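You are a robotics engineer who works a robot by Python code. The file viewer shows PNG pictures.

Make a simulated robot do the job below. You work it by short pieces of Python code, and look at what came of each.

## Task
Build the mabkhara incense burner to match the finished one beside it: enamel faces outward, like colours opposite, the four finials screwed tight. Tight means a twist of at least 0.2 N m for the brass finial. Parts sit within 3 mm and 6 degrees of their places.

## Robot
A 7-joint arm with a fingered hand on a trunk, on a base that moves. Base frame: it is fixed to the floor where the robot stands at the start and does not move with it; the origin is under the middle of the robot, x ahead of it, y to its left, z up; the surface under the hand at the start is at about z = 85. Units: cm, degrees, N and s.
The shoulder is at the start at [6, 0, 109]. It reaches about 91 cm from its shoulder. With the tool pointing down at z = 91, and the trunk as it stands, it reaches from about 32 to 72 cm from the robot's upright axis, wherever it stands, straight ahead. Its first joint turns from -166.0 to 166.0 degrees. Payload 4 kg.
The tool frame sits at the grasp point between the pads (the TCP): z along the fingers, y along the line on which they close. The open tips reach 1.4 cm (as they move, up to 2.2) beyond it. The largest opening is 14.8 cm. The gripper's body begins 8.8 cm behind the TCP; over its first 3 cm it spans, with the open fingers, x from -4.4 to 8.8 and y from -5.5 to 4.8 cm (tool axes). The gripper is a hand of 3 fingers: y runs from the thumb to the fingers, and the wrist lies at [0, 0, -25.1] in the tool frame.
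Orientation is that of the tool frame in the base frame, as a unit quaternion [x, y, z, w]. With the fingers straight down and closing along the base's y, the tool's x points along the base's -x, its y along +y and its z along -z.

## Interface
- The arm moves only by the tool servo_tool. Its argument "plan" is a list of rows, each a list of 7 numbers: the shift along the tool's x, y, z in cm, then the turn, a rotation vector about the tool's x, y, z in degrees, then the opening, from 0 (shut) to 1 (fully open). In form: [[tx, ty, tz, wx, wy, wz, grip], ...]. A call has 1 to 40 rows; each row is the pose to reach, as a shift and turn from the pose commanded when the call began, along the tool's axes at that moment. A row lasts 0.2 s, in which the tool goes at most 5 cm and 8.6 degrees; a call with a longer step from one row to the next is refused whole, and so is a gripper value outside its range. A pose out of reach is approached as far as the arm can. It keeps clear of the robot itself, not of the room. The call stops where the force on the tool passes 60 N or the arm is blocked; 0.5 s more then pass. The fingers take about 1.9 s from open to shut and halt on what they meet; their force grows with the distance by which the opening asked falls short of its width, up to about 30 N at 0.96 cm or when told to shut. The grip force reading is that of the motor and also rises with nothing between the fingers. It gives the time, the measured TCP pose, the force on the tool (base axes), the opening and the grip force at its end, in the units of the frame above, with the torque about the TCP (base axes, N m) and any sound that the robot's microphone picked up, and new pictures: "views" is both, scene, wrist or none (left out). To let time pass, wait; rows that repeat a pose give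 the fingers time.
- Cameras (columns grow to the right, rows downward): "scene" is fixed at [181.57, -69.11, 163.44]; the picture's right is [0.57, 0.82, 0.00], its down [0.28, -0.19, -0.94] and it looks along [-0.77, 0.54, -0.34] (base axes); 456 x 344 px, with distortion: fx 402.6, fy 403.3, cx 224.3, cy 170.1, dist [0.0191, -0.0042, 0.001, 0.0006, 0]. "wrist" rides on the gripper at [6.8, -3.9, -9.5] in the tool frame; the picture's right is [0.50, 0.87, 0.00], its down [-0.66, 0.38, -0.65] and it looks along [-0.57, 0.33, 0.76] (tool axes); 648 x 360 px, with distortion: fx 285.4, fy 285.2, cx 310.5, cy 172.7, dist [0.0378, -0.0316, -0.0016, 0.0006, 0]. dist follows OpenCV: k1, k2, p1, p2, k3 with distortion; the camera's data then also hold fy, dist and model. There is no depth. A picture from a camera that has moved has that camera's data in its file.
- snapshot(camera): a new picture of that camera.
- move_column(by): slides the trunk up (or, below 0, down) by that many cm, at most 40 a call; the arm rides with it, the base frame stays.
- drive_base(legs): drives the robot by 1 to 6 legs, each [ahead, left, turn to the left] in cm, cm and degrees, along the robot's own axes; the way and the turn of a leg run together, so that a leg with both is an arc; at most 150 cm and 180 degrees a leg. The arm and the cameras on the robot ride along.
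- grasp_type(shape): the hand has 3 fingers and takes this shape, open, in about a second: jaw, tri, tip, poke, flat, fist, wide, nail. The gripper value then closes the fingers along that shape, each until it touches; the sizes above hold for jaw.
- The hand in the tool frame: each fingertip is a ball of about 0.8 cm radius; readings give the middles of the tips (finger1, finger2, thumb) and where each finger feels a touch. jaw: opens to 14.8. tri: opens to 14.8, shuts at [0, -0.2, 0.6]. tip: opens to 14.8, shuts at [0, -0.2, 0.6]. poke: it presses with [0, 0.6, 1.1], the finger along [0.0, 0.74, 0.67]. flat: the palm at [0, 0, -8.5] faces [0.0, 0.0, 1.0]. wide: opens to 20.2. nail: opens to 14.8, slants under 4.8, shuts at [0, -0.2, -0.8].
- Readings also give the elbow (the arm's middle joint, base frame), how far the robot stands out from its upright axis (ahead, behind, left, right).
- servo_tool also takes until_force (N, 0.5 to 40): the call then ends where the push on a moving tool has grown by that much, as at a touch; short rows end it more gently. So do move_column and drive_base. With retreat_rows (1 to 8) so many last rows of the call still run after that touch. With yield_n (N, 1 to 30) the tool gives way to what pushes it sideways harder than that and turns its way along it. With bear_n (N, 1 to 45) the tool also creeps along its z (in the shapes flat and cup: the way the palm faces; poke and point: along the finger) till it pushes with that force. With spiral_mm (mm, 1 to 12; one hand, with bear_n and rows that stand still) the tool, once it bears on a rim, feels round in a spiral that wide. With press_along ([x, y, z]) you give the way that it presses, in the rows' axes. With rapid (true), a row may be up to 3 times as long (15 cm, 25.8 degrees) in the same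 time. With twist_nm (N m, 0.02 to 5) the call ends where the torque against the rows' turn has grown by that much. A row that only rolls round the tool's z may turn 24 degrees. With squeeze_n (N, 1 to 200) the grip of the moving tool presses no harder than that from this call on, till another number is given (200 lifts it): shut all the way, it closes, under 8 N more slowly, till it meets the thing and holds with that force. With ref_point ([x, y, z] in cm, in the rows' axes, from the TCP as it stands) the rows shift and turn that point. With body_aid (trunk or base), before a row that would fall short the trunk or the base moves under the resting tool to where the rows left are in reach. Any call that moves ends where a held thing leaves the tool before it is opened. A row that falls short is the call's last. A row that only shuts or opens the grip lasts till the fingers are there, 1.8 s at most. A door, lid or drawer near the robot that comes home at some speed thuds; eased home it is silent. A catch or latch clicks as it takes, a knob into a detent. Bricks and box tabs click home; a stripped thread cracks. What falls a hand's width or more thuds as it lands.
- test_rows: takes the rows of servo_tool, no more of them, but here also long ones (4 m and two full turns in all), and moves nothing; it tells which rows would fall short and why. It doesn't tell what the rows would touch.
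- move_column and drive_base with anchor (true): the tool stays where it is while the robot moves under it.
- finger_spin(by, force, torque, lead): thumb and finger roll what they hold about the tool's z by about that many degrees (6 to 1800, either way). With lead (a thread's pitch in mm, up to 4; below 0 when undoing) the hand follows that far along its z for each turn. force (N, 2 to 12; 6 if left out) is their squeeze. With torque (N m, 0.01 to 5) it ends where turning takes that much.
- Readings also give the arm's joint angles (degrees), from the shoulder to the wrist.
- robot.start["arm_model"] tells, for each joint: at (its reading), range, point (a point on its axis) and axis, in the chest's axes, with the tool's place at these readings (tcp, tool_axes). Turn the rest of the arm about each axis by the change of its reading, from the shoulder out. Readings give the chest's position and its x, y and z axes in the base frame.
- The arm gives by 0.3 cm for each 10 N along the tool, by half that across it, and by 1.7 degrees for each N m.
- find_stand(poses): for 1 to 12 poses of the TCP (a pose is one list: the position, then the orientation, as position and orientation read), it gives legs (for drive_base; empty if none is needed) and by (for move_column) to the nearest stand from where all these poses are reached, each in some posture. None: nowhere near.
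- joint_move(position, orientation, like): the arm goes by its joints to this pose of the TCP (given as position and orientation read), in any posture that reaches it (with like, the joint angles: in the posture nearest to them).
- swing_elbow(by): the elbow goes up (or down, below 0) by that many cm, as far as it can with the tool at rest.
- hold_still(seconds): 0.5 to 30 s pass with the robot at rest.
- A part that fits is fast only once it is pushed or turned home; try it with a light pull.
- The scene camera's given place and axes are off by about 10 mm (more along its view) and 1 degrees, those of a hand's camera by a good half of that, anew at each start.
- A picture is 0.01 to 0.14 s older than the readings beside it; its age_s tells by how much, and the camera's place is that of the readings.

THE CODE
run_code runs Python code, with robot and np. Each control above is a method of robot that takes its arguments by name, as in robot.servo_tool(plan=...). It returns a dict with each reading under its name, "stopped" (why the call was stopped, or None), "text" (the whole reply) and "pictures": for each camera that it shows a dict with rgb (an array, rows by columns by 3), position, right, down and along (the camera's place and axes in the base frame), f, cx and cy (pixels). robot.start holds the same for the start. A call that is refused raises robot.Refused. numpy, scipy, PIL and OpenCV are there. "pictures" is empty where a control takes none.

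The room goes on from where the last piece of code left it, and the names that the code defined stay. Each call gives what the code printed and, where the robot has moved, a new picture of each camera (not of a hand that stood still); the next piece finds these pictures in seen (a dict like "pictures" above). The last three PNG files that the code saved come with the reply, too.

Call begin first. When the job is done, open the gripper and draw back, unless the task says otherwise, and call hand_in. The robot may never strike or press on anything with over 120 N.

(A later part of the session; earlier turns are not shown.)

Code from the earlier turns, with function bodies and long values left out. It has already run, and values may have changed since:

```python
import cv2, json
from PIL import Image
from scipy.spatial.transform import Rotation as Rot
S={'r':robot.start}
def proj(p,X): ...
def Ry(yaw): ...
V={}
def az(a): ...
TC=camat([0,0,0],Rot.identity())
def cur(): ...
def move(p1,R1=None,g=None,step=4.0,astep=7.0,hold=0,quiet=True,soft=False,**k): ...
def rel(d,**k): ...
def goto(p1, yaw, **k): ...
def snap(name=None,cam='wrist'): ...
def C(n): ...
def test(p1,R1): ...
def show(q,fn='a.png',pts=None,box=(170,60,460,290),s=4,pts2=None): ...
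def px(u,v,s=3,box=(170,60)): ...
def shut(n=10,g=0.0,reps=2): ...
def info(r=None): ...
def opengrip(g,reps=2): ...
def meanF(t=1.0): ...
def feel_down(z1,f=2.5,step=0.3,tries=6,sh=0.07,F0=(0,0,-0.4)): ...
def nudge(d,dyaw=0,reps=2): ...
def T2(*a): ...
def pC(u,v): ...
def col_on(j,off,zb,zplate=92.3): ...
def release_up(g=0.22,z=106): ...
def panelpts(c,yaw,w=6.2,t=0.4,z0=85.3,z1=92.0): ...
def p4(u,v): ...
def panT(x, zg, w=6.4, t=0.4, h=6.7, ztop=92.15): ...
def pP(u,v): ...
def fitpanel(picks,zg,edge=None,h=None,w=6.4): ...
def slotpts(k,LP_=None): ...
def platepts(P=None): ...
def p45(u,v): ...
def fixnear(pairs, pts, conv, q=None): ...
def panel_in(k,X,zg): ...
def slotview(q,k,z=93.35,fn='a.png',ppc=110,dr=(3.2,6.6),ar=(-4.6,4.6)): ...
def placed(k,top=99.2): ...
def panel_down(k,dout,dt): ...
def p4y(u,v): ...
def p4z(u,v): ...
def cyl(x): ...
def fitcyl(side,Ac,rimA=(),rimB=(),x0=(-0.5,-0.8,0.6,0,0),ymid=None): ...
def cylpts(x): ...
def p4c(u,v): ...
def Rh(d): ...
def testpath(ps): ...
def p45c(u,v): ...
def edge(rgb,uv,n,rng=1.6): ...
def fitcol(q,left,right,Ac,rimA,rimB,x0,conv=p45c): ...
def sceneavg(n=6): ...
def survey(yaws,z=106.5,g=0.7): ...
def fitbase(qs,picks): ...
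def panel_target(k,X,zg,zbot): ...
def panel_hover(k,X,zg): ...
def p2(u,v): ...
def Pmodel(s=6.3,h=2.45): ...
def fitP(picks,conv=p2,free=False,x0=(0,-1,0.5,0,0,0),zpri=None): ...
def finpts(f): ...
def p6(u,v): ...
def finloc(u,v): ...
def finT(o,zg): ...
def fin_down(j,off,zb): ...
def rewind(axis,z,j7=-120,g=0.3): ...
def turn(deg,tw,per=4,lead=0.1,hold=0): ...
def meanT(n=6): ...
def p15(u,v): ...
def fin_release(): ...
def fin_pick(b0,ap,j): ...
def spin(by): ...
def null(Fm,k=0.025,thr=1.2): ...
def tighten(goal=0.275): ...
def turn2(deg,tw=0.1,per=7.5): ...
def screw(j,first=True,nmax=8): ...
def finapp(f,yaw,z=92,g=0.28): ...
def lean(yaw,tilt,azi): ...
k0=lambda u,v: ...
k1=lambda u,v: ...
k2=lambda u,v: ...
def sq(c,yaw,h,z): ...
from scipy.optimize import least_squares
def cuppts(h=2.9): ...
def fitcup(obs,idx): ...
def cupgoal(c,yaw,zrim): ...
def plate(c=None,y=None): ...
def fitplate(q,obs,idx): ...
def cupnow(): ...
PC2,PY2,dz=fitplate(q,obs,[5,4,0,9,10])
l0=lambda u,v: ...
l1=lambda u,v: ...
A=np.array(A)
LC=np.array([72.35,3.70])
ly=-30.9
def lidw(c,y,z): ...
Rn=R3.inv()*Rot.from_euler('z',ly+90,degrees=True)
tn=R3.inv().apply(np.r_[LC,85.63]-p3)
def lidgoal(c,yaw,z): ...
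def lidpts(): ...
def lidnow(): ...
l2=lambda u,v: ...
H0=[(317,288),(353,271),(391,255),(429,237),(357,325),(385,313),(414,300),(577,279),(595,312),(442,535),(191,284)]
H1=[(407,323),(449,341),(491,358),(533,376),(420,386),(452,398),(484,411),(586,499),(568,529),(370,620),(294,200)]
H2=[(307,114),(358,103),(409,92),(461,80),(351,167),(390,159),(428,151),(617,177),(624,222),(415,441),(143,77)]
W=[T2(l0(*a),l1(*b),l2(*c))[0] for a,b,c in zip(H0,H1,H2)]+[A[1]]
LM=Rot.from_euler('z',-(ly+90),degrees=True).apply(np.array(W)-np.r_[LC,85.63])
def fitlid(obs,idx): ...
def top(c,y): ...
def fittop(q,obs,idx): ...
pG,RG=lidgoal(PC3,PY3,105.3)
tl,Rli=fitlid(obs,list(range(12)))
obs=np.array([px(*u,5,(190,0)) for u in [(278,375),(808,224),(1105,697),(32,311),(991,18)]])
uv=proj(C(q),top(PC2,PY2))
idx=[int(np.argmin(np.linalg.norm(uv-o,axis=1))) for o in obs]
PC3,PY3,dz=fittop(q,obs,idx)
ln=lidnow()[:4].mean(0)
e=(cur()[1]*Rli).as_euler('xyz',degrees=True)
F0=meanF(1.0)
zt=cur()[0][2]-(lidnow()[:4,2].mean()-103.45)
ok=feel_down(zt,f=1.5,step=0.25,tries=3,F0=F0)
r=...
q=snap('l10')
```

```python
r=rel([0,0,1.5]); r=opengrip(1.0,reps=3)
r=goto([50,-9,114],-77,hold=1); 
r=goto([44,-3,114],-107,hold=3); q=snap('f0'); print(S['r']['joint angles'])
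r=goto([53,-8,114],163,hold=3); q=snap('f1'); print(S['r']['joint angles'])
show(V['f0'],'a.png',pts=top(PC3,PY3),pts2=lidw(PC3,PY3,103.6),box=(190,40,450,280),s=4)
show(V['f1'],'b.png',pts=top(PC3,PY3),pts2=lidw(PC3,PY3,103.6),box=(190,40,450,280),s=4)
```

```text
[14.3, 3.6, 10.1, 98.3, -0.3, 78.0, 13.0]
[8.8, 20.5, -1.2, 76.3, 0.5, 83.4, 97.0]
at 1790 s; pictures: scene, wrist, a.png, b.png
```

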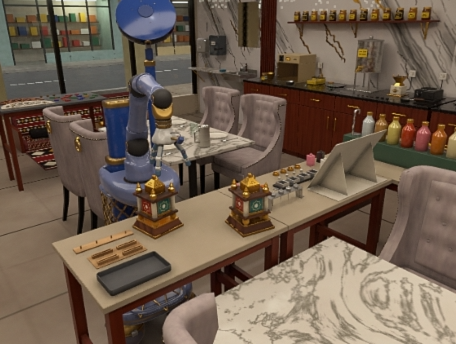

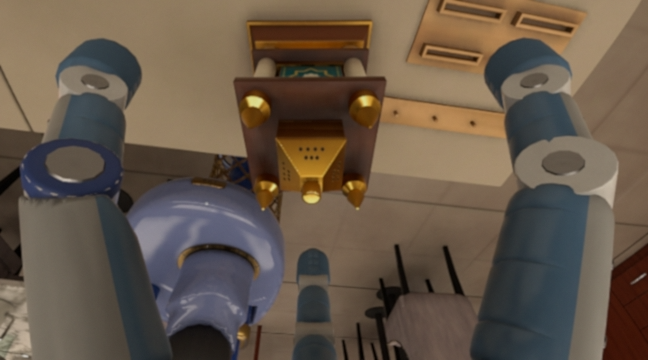

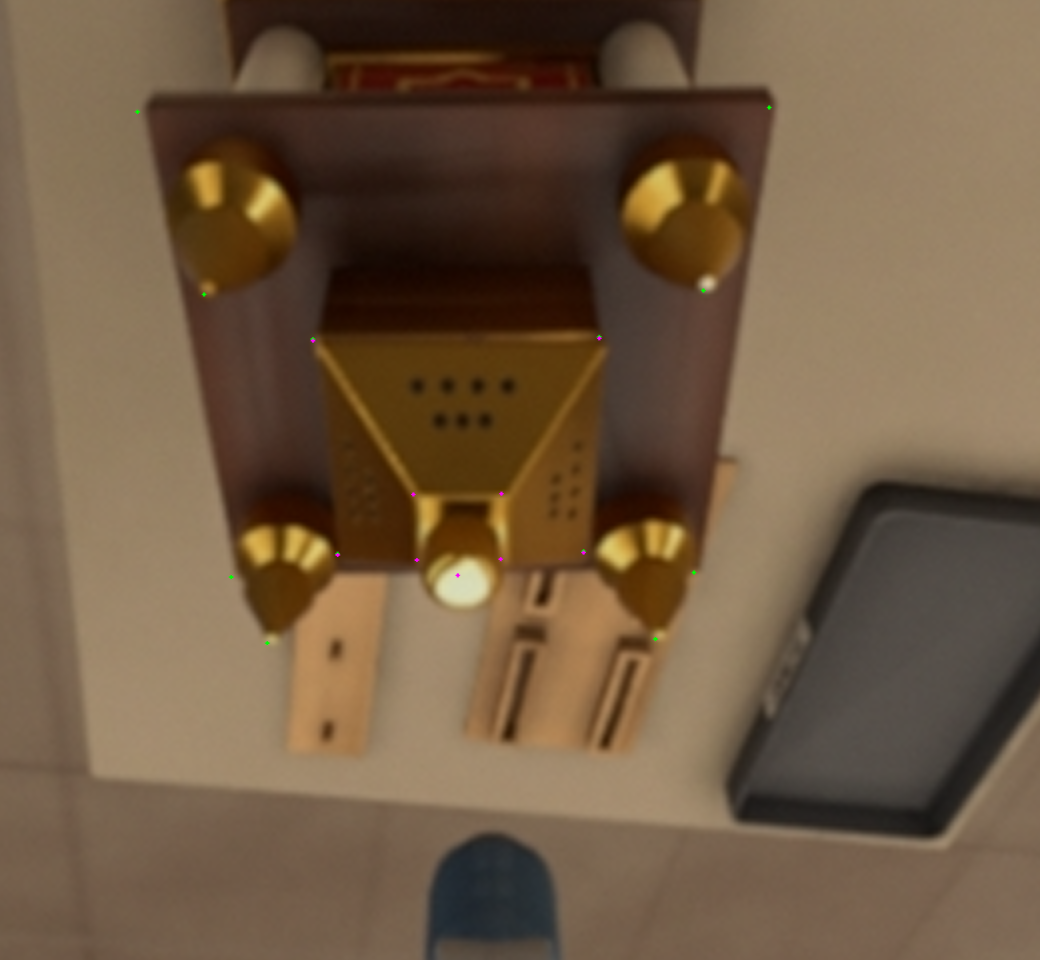

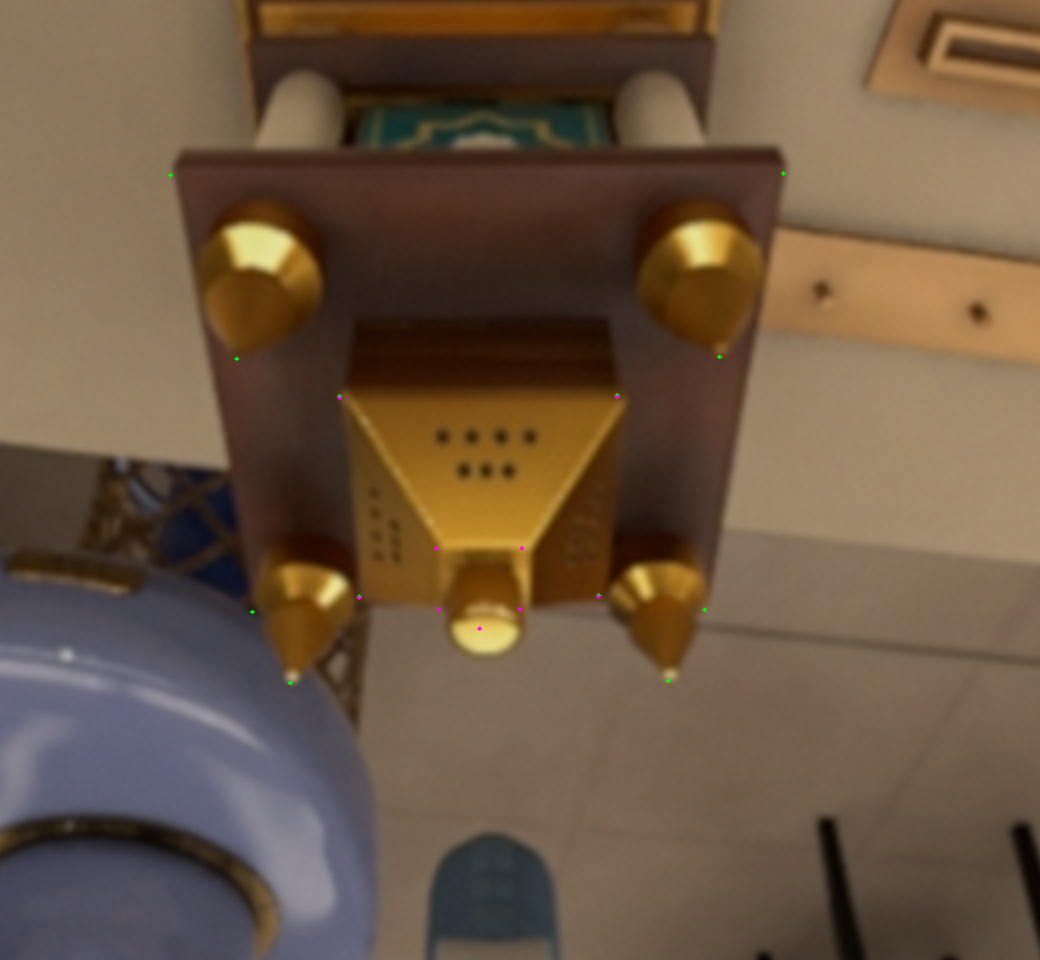

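```python
d=15
p=np.r_[PC3,0]+d*az(13)+[0,0,112]; r=goto(p,163,hold=3); q=snap('f2')
r=goto([50,5,115],-100)
p=np.r_[66.2,21.7,0]+d*az(174.5)+[0,0,112]; r=goto(p+[0,0,2],-35.5); r=move(p,hold=3); q=snap('f3')
a=show(V['f2'],None,box=(220,50,410,300),s=3.5); b=show(V['f3'],None,box=(220,50,410,300),s=3.5)
Image.fromarray(np.hstack([a,b])).save('a.png')
```

```text
at 1798 s; pictures: scene, wrist, a.png
```

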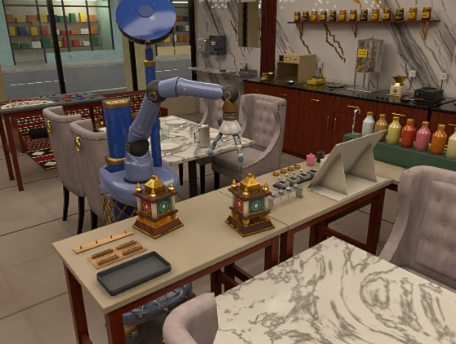

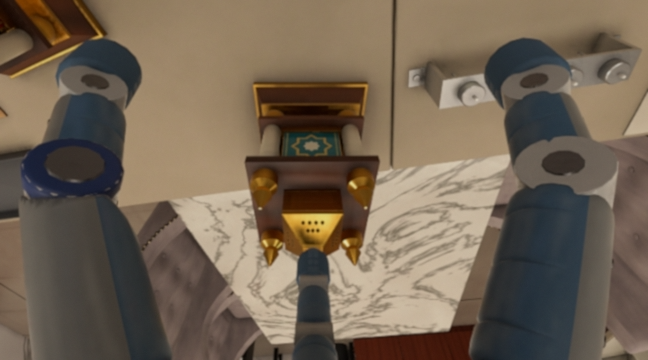

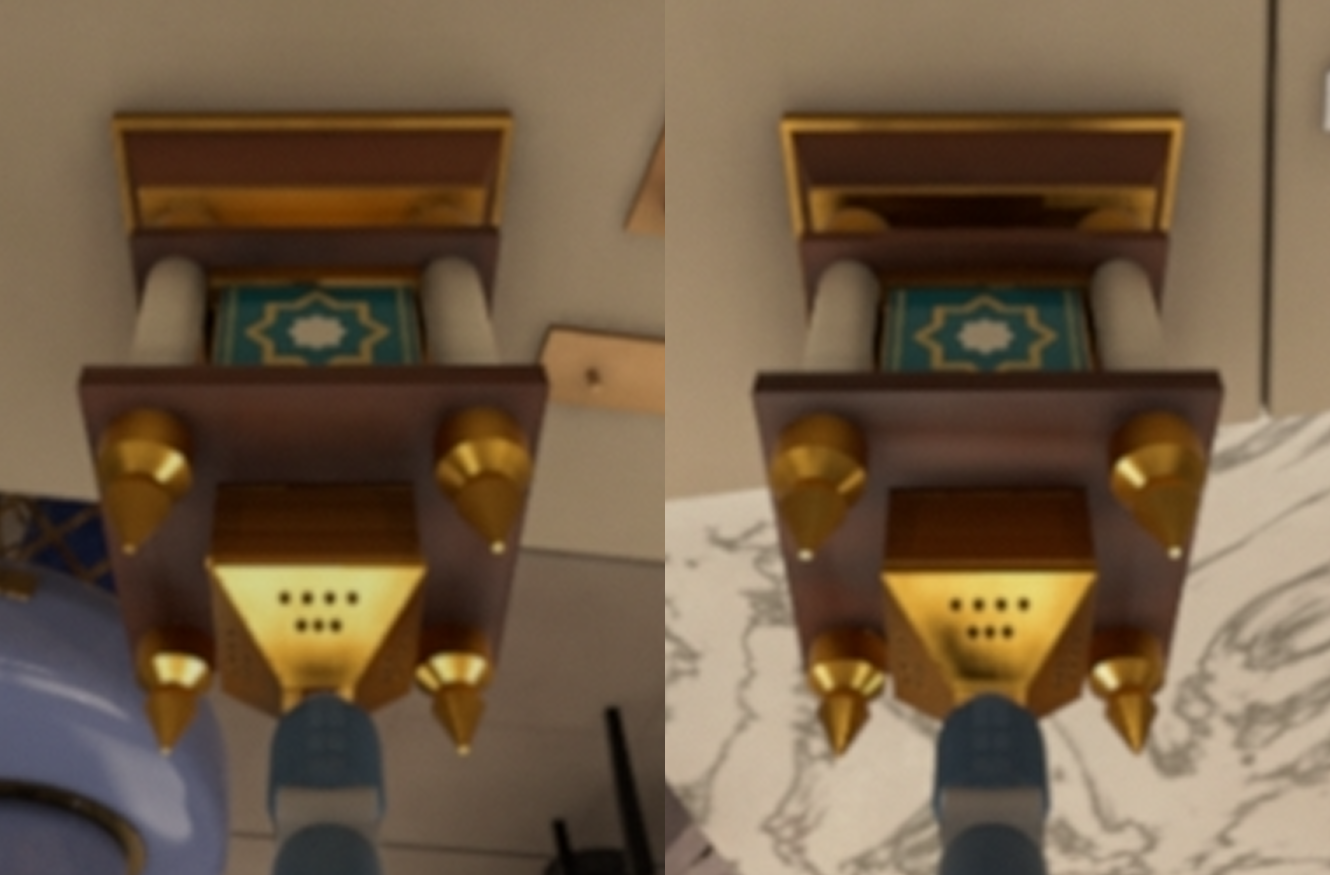

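```python
r=goto([45,12,116],-25)
p=np.r_[PC3,0]+9.5*az(193)+[0,0,114]; print(test(p,Ry(-17)).split('\n')[0])
r=goto(p,-17,hold=3); q=snap('f4'); show(q,'a.png',box=(200,20,430,260),s=4)
r=goto([38,10,120],-17,hold=3); r=opengrip(1.0); meanF(3); info()
im=snap('s','scene')['rgb']; Image.fromarray(cv2.resize(im[150:310,60:330],None,fx=5,fy=5,interpolation=cv2.INTER_CUBIC)).save('b.png')
im0=robot.start['pictures']['scene']['rgb']; Image.fromarray(cv2.resize(im0[150:310,60:330],None,fx=5,fy=5,interpolation=cv2.INTER_CUBIC)).save('c.png')
```

```text
every row is in reach
p [ 37.65   9.92 120.2 ] F [-0.11, 0.08, -0.06] T [-0.01, -0.02, -0.02] w 14.75 gf 0.0 tips [[7.19, 4.06, 0.6], [-7.13, 4.11, 0.6], [0.02, -8.16, 0.64]] stop None {}
at 1807 s; pictures: scene, wrist, a.png, b.png, c.png
```

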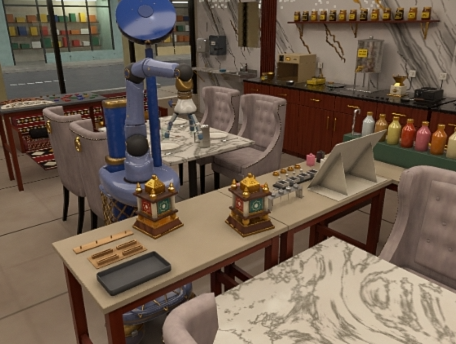

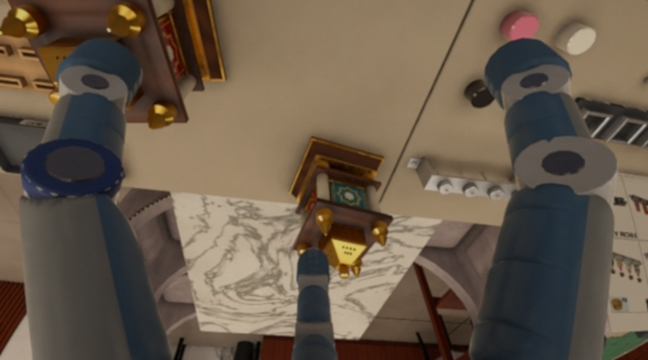

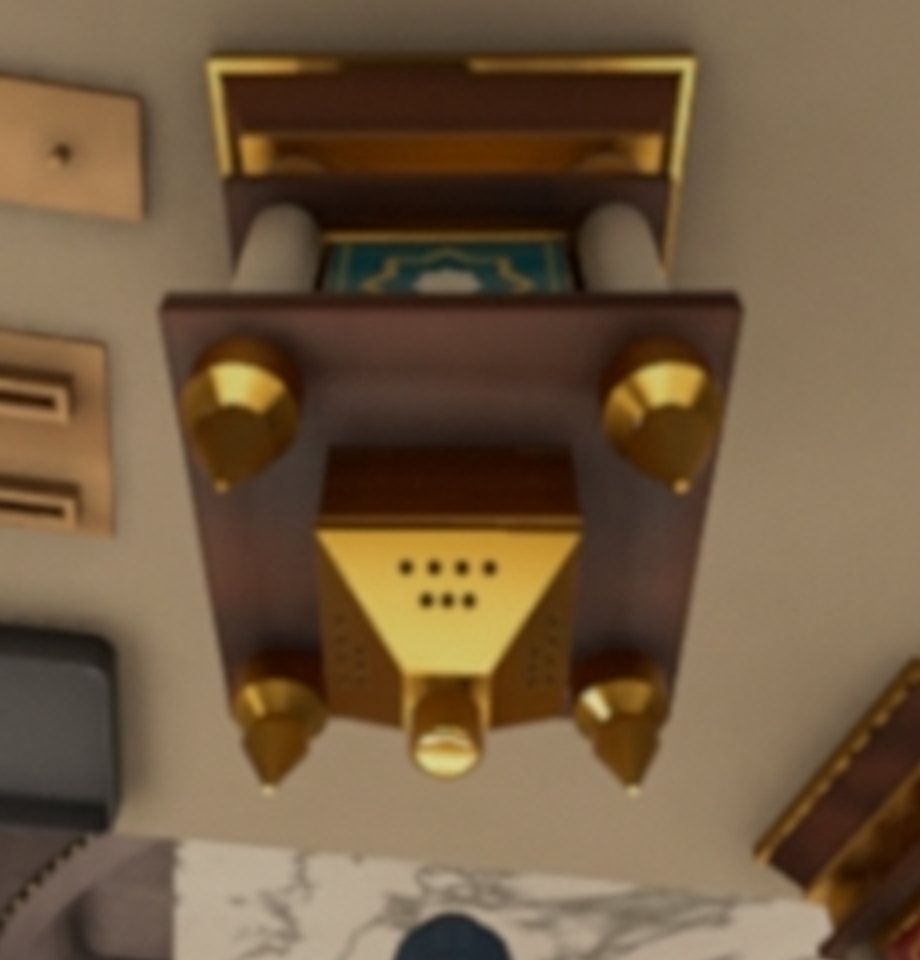

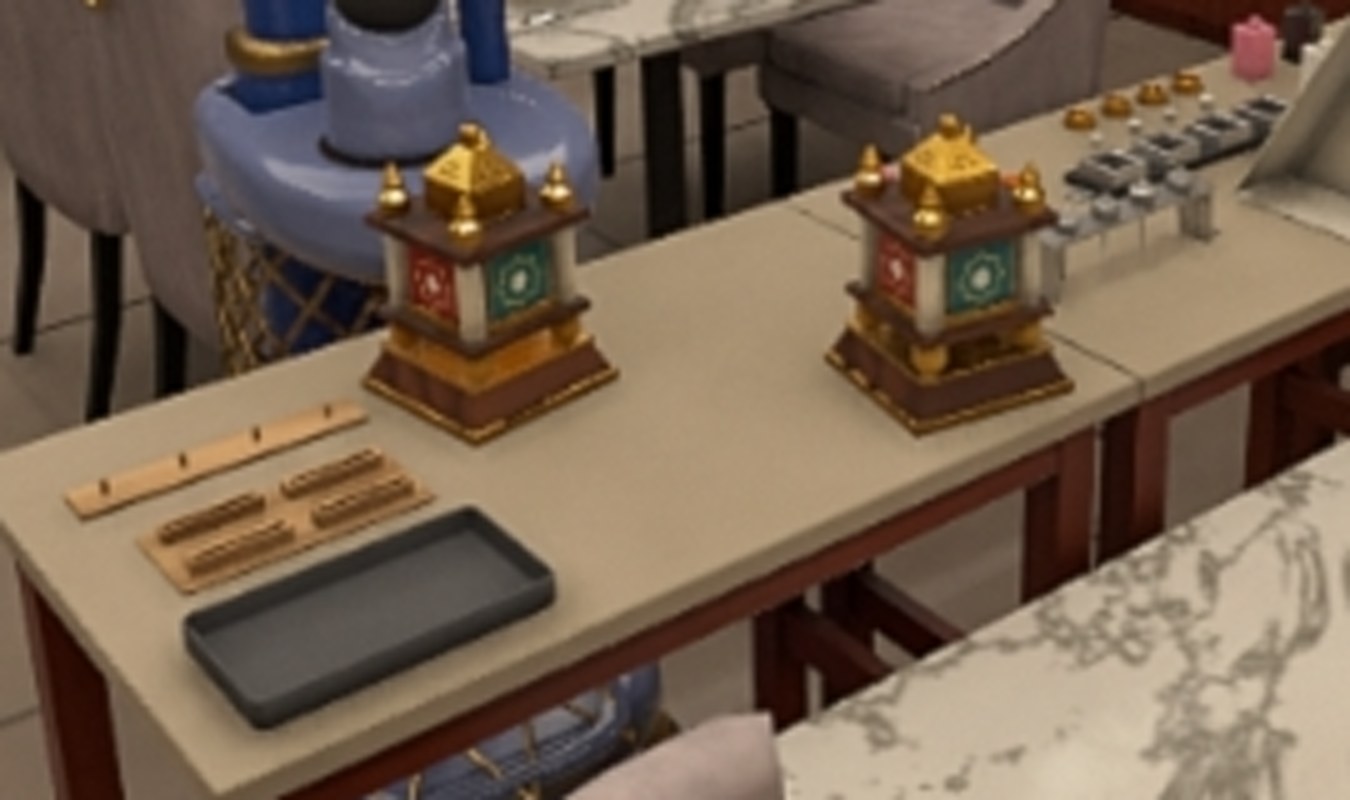

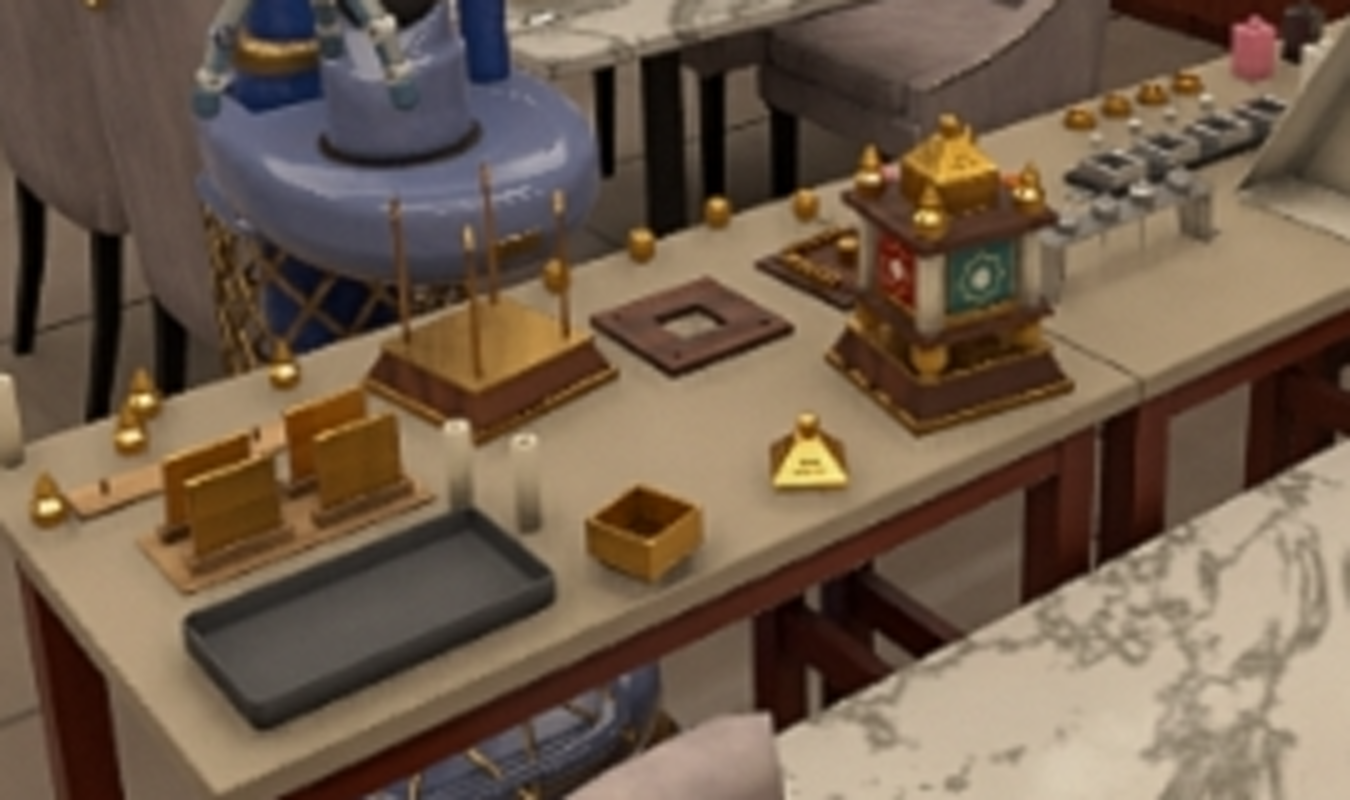

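Request:
hand_in()

```text
Handed in.
```

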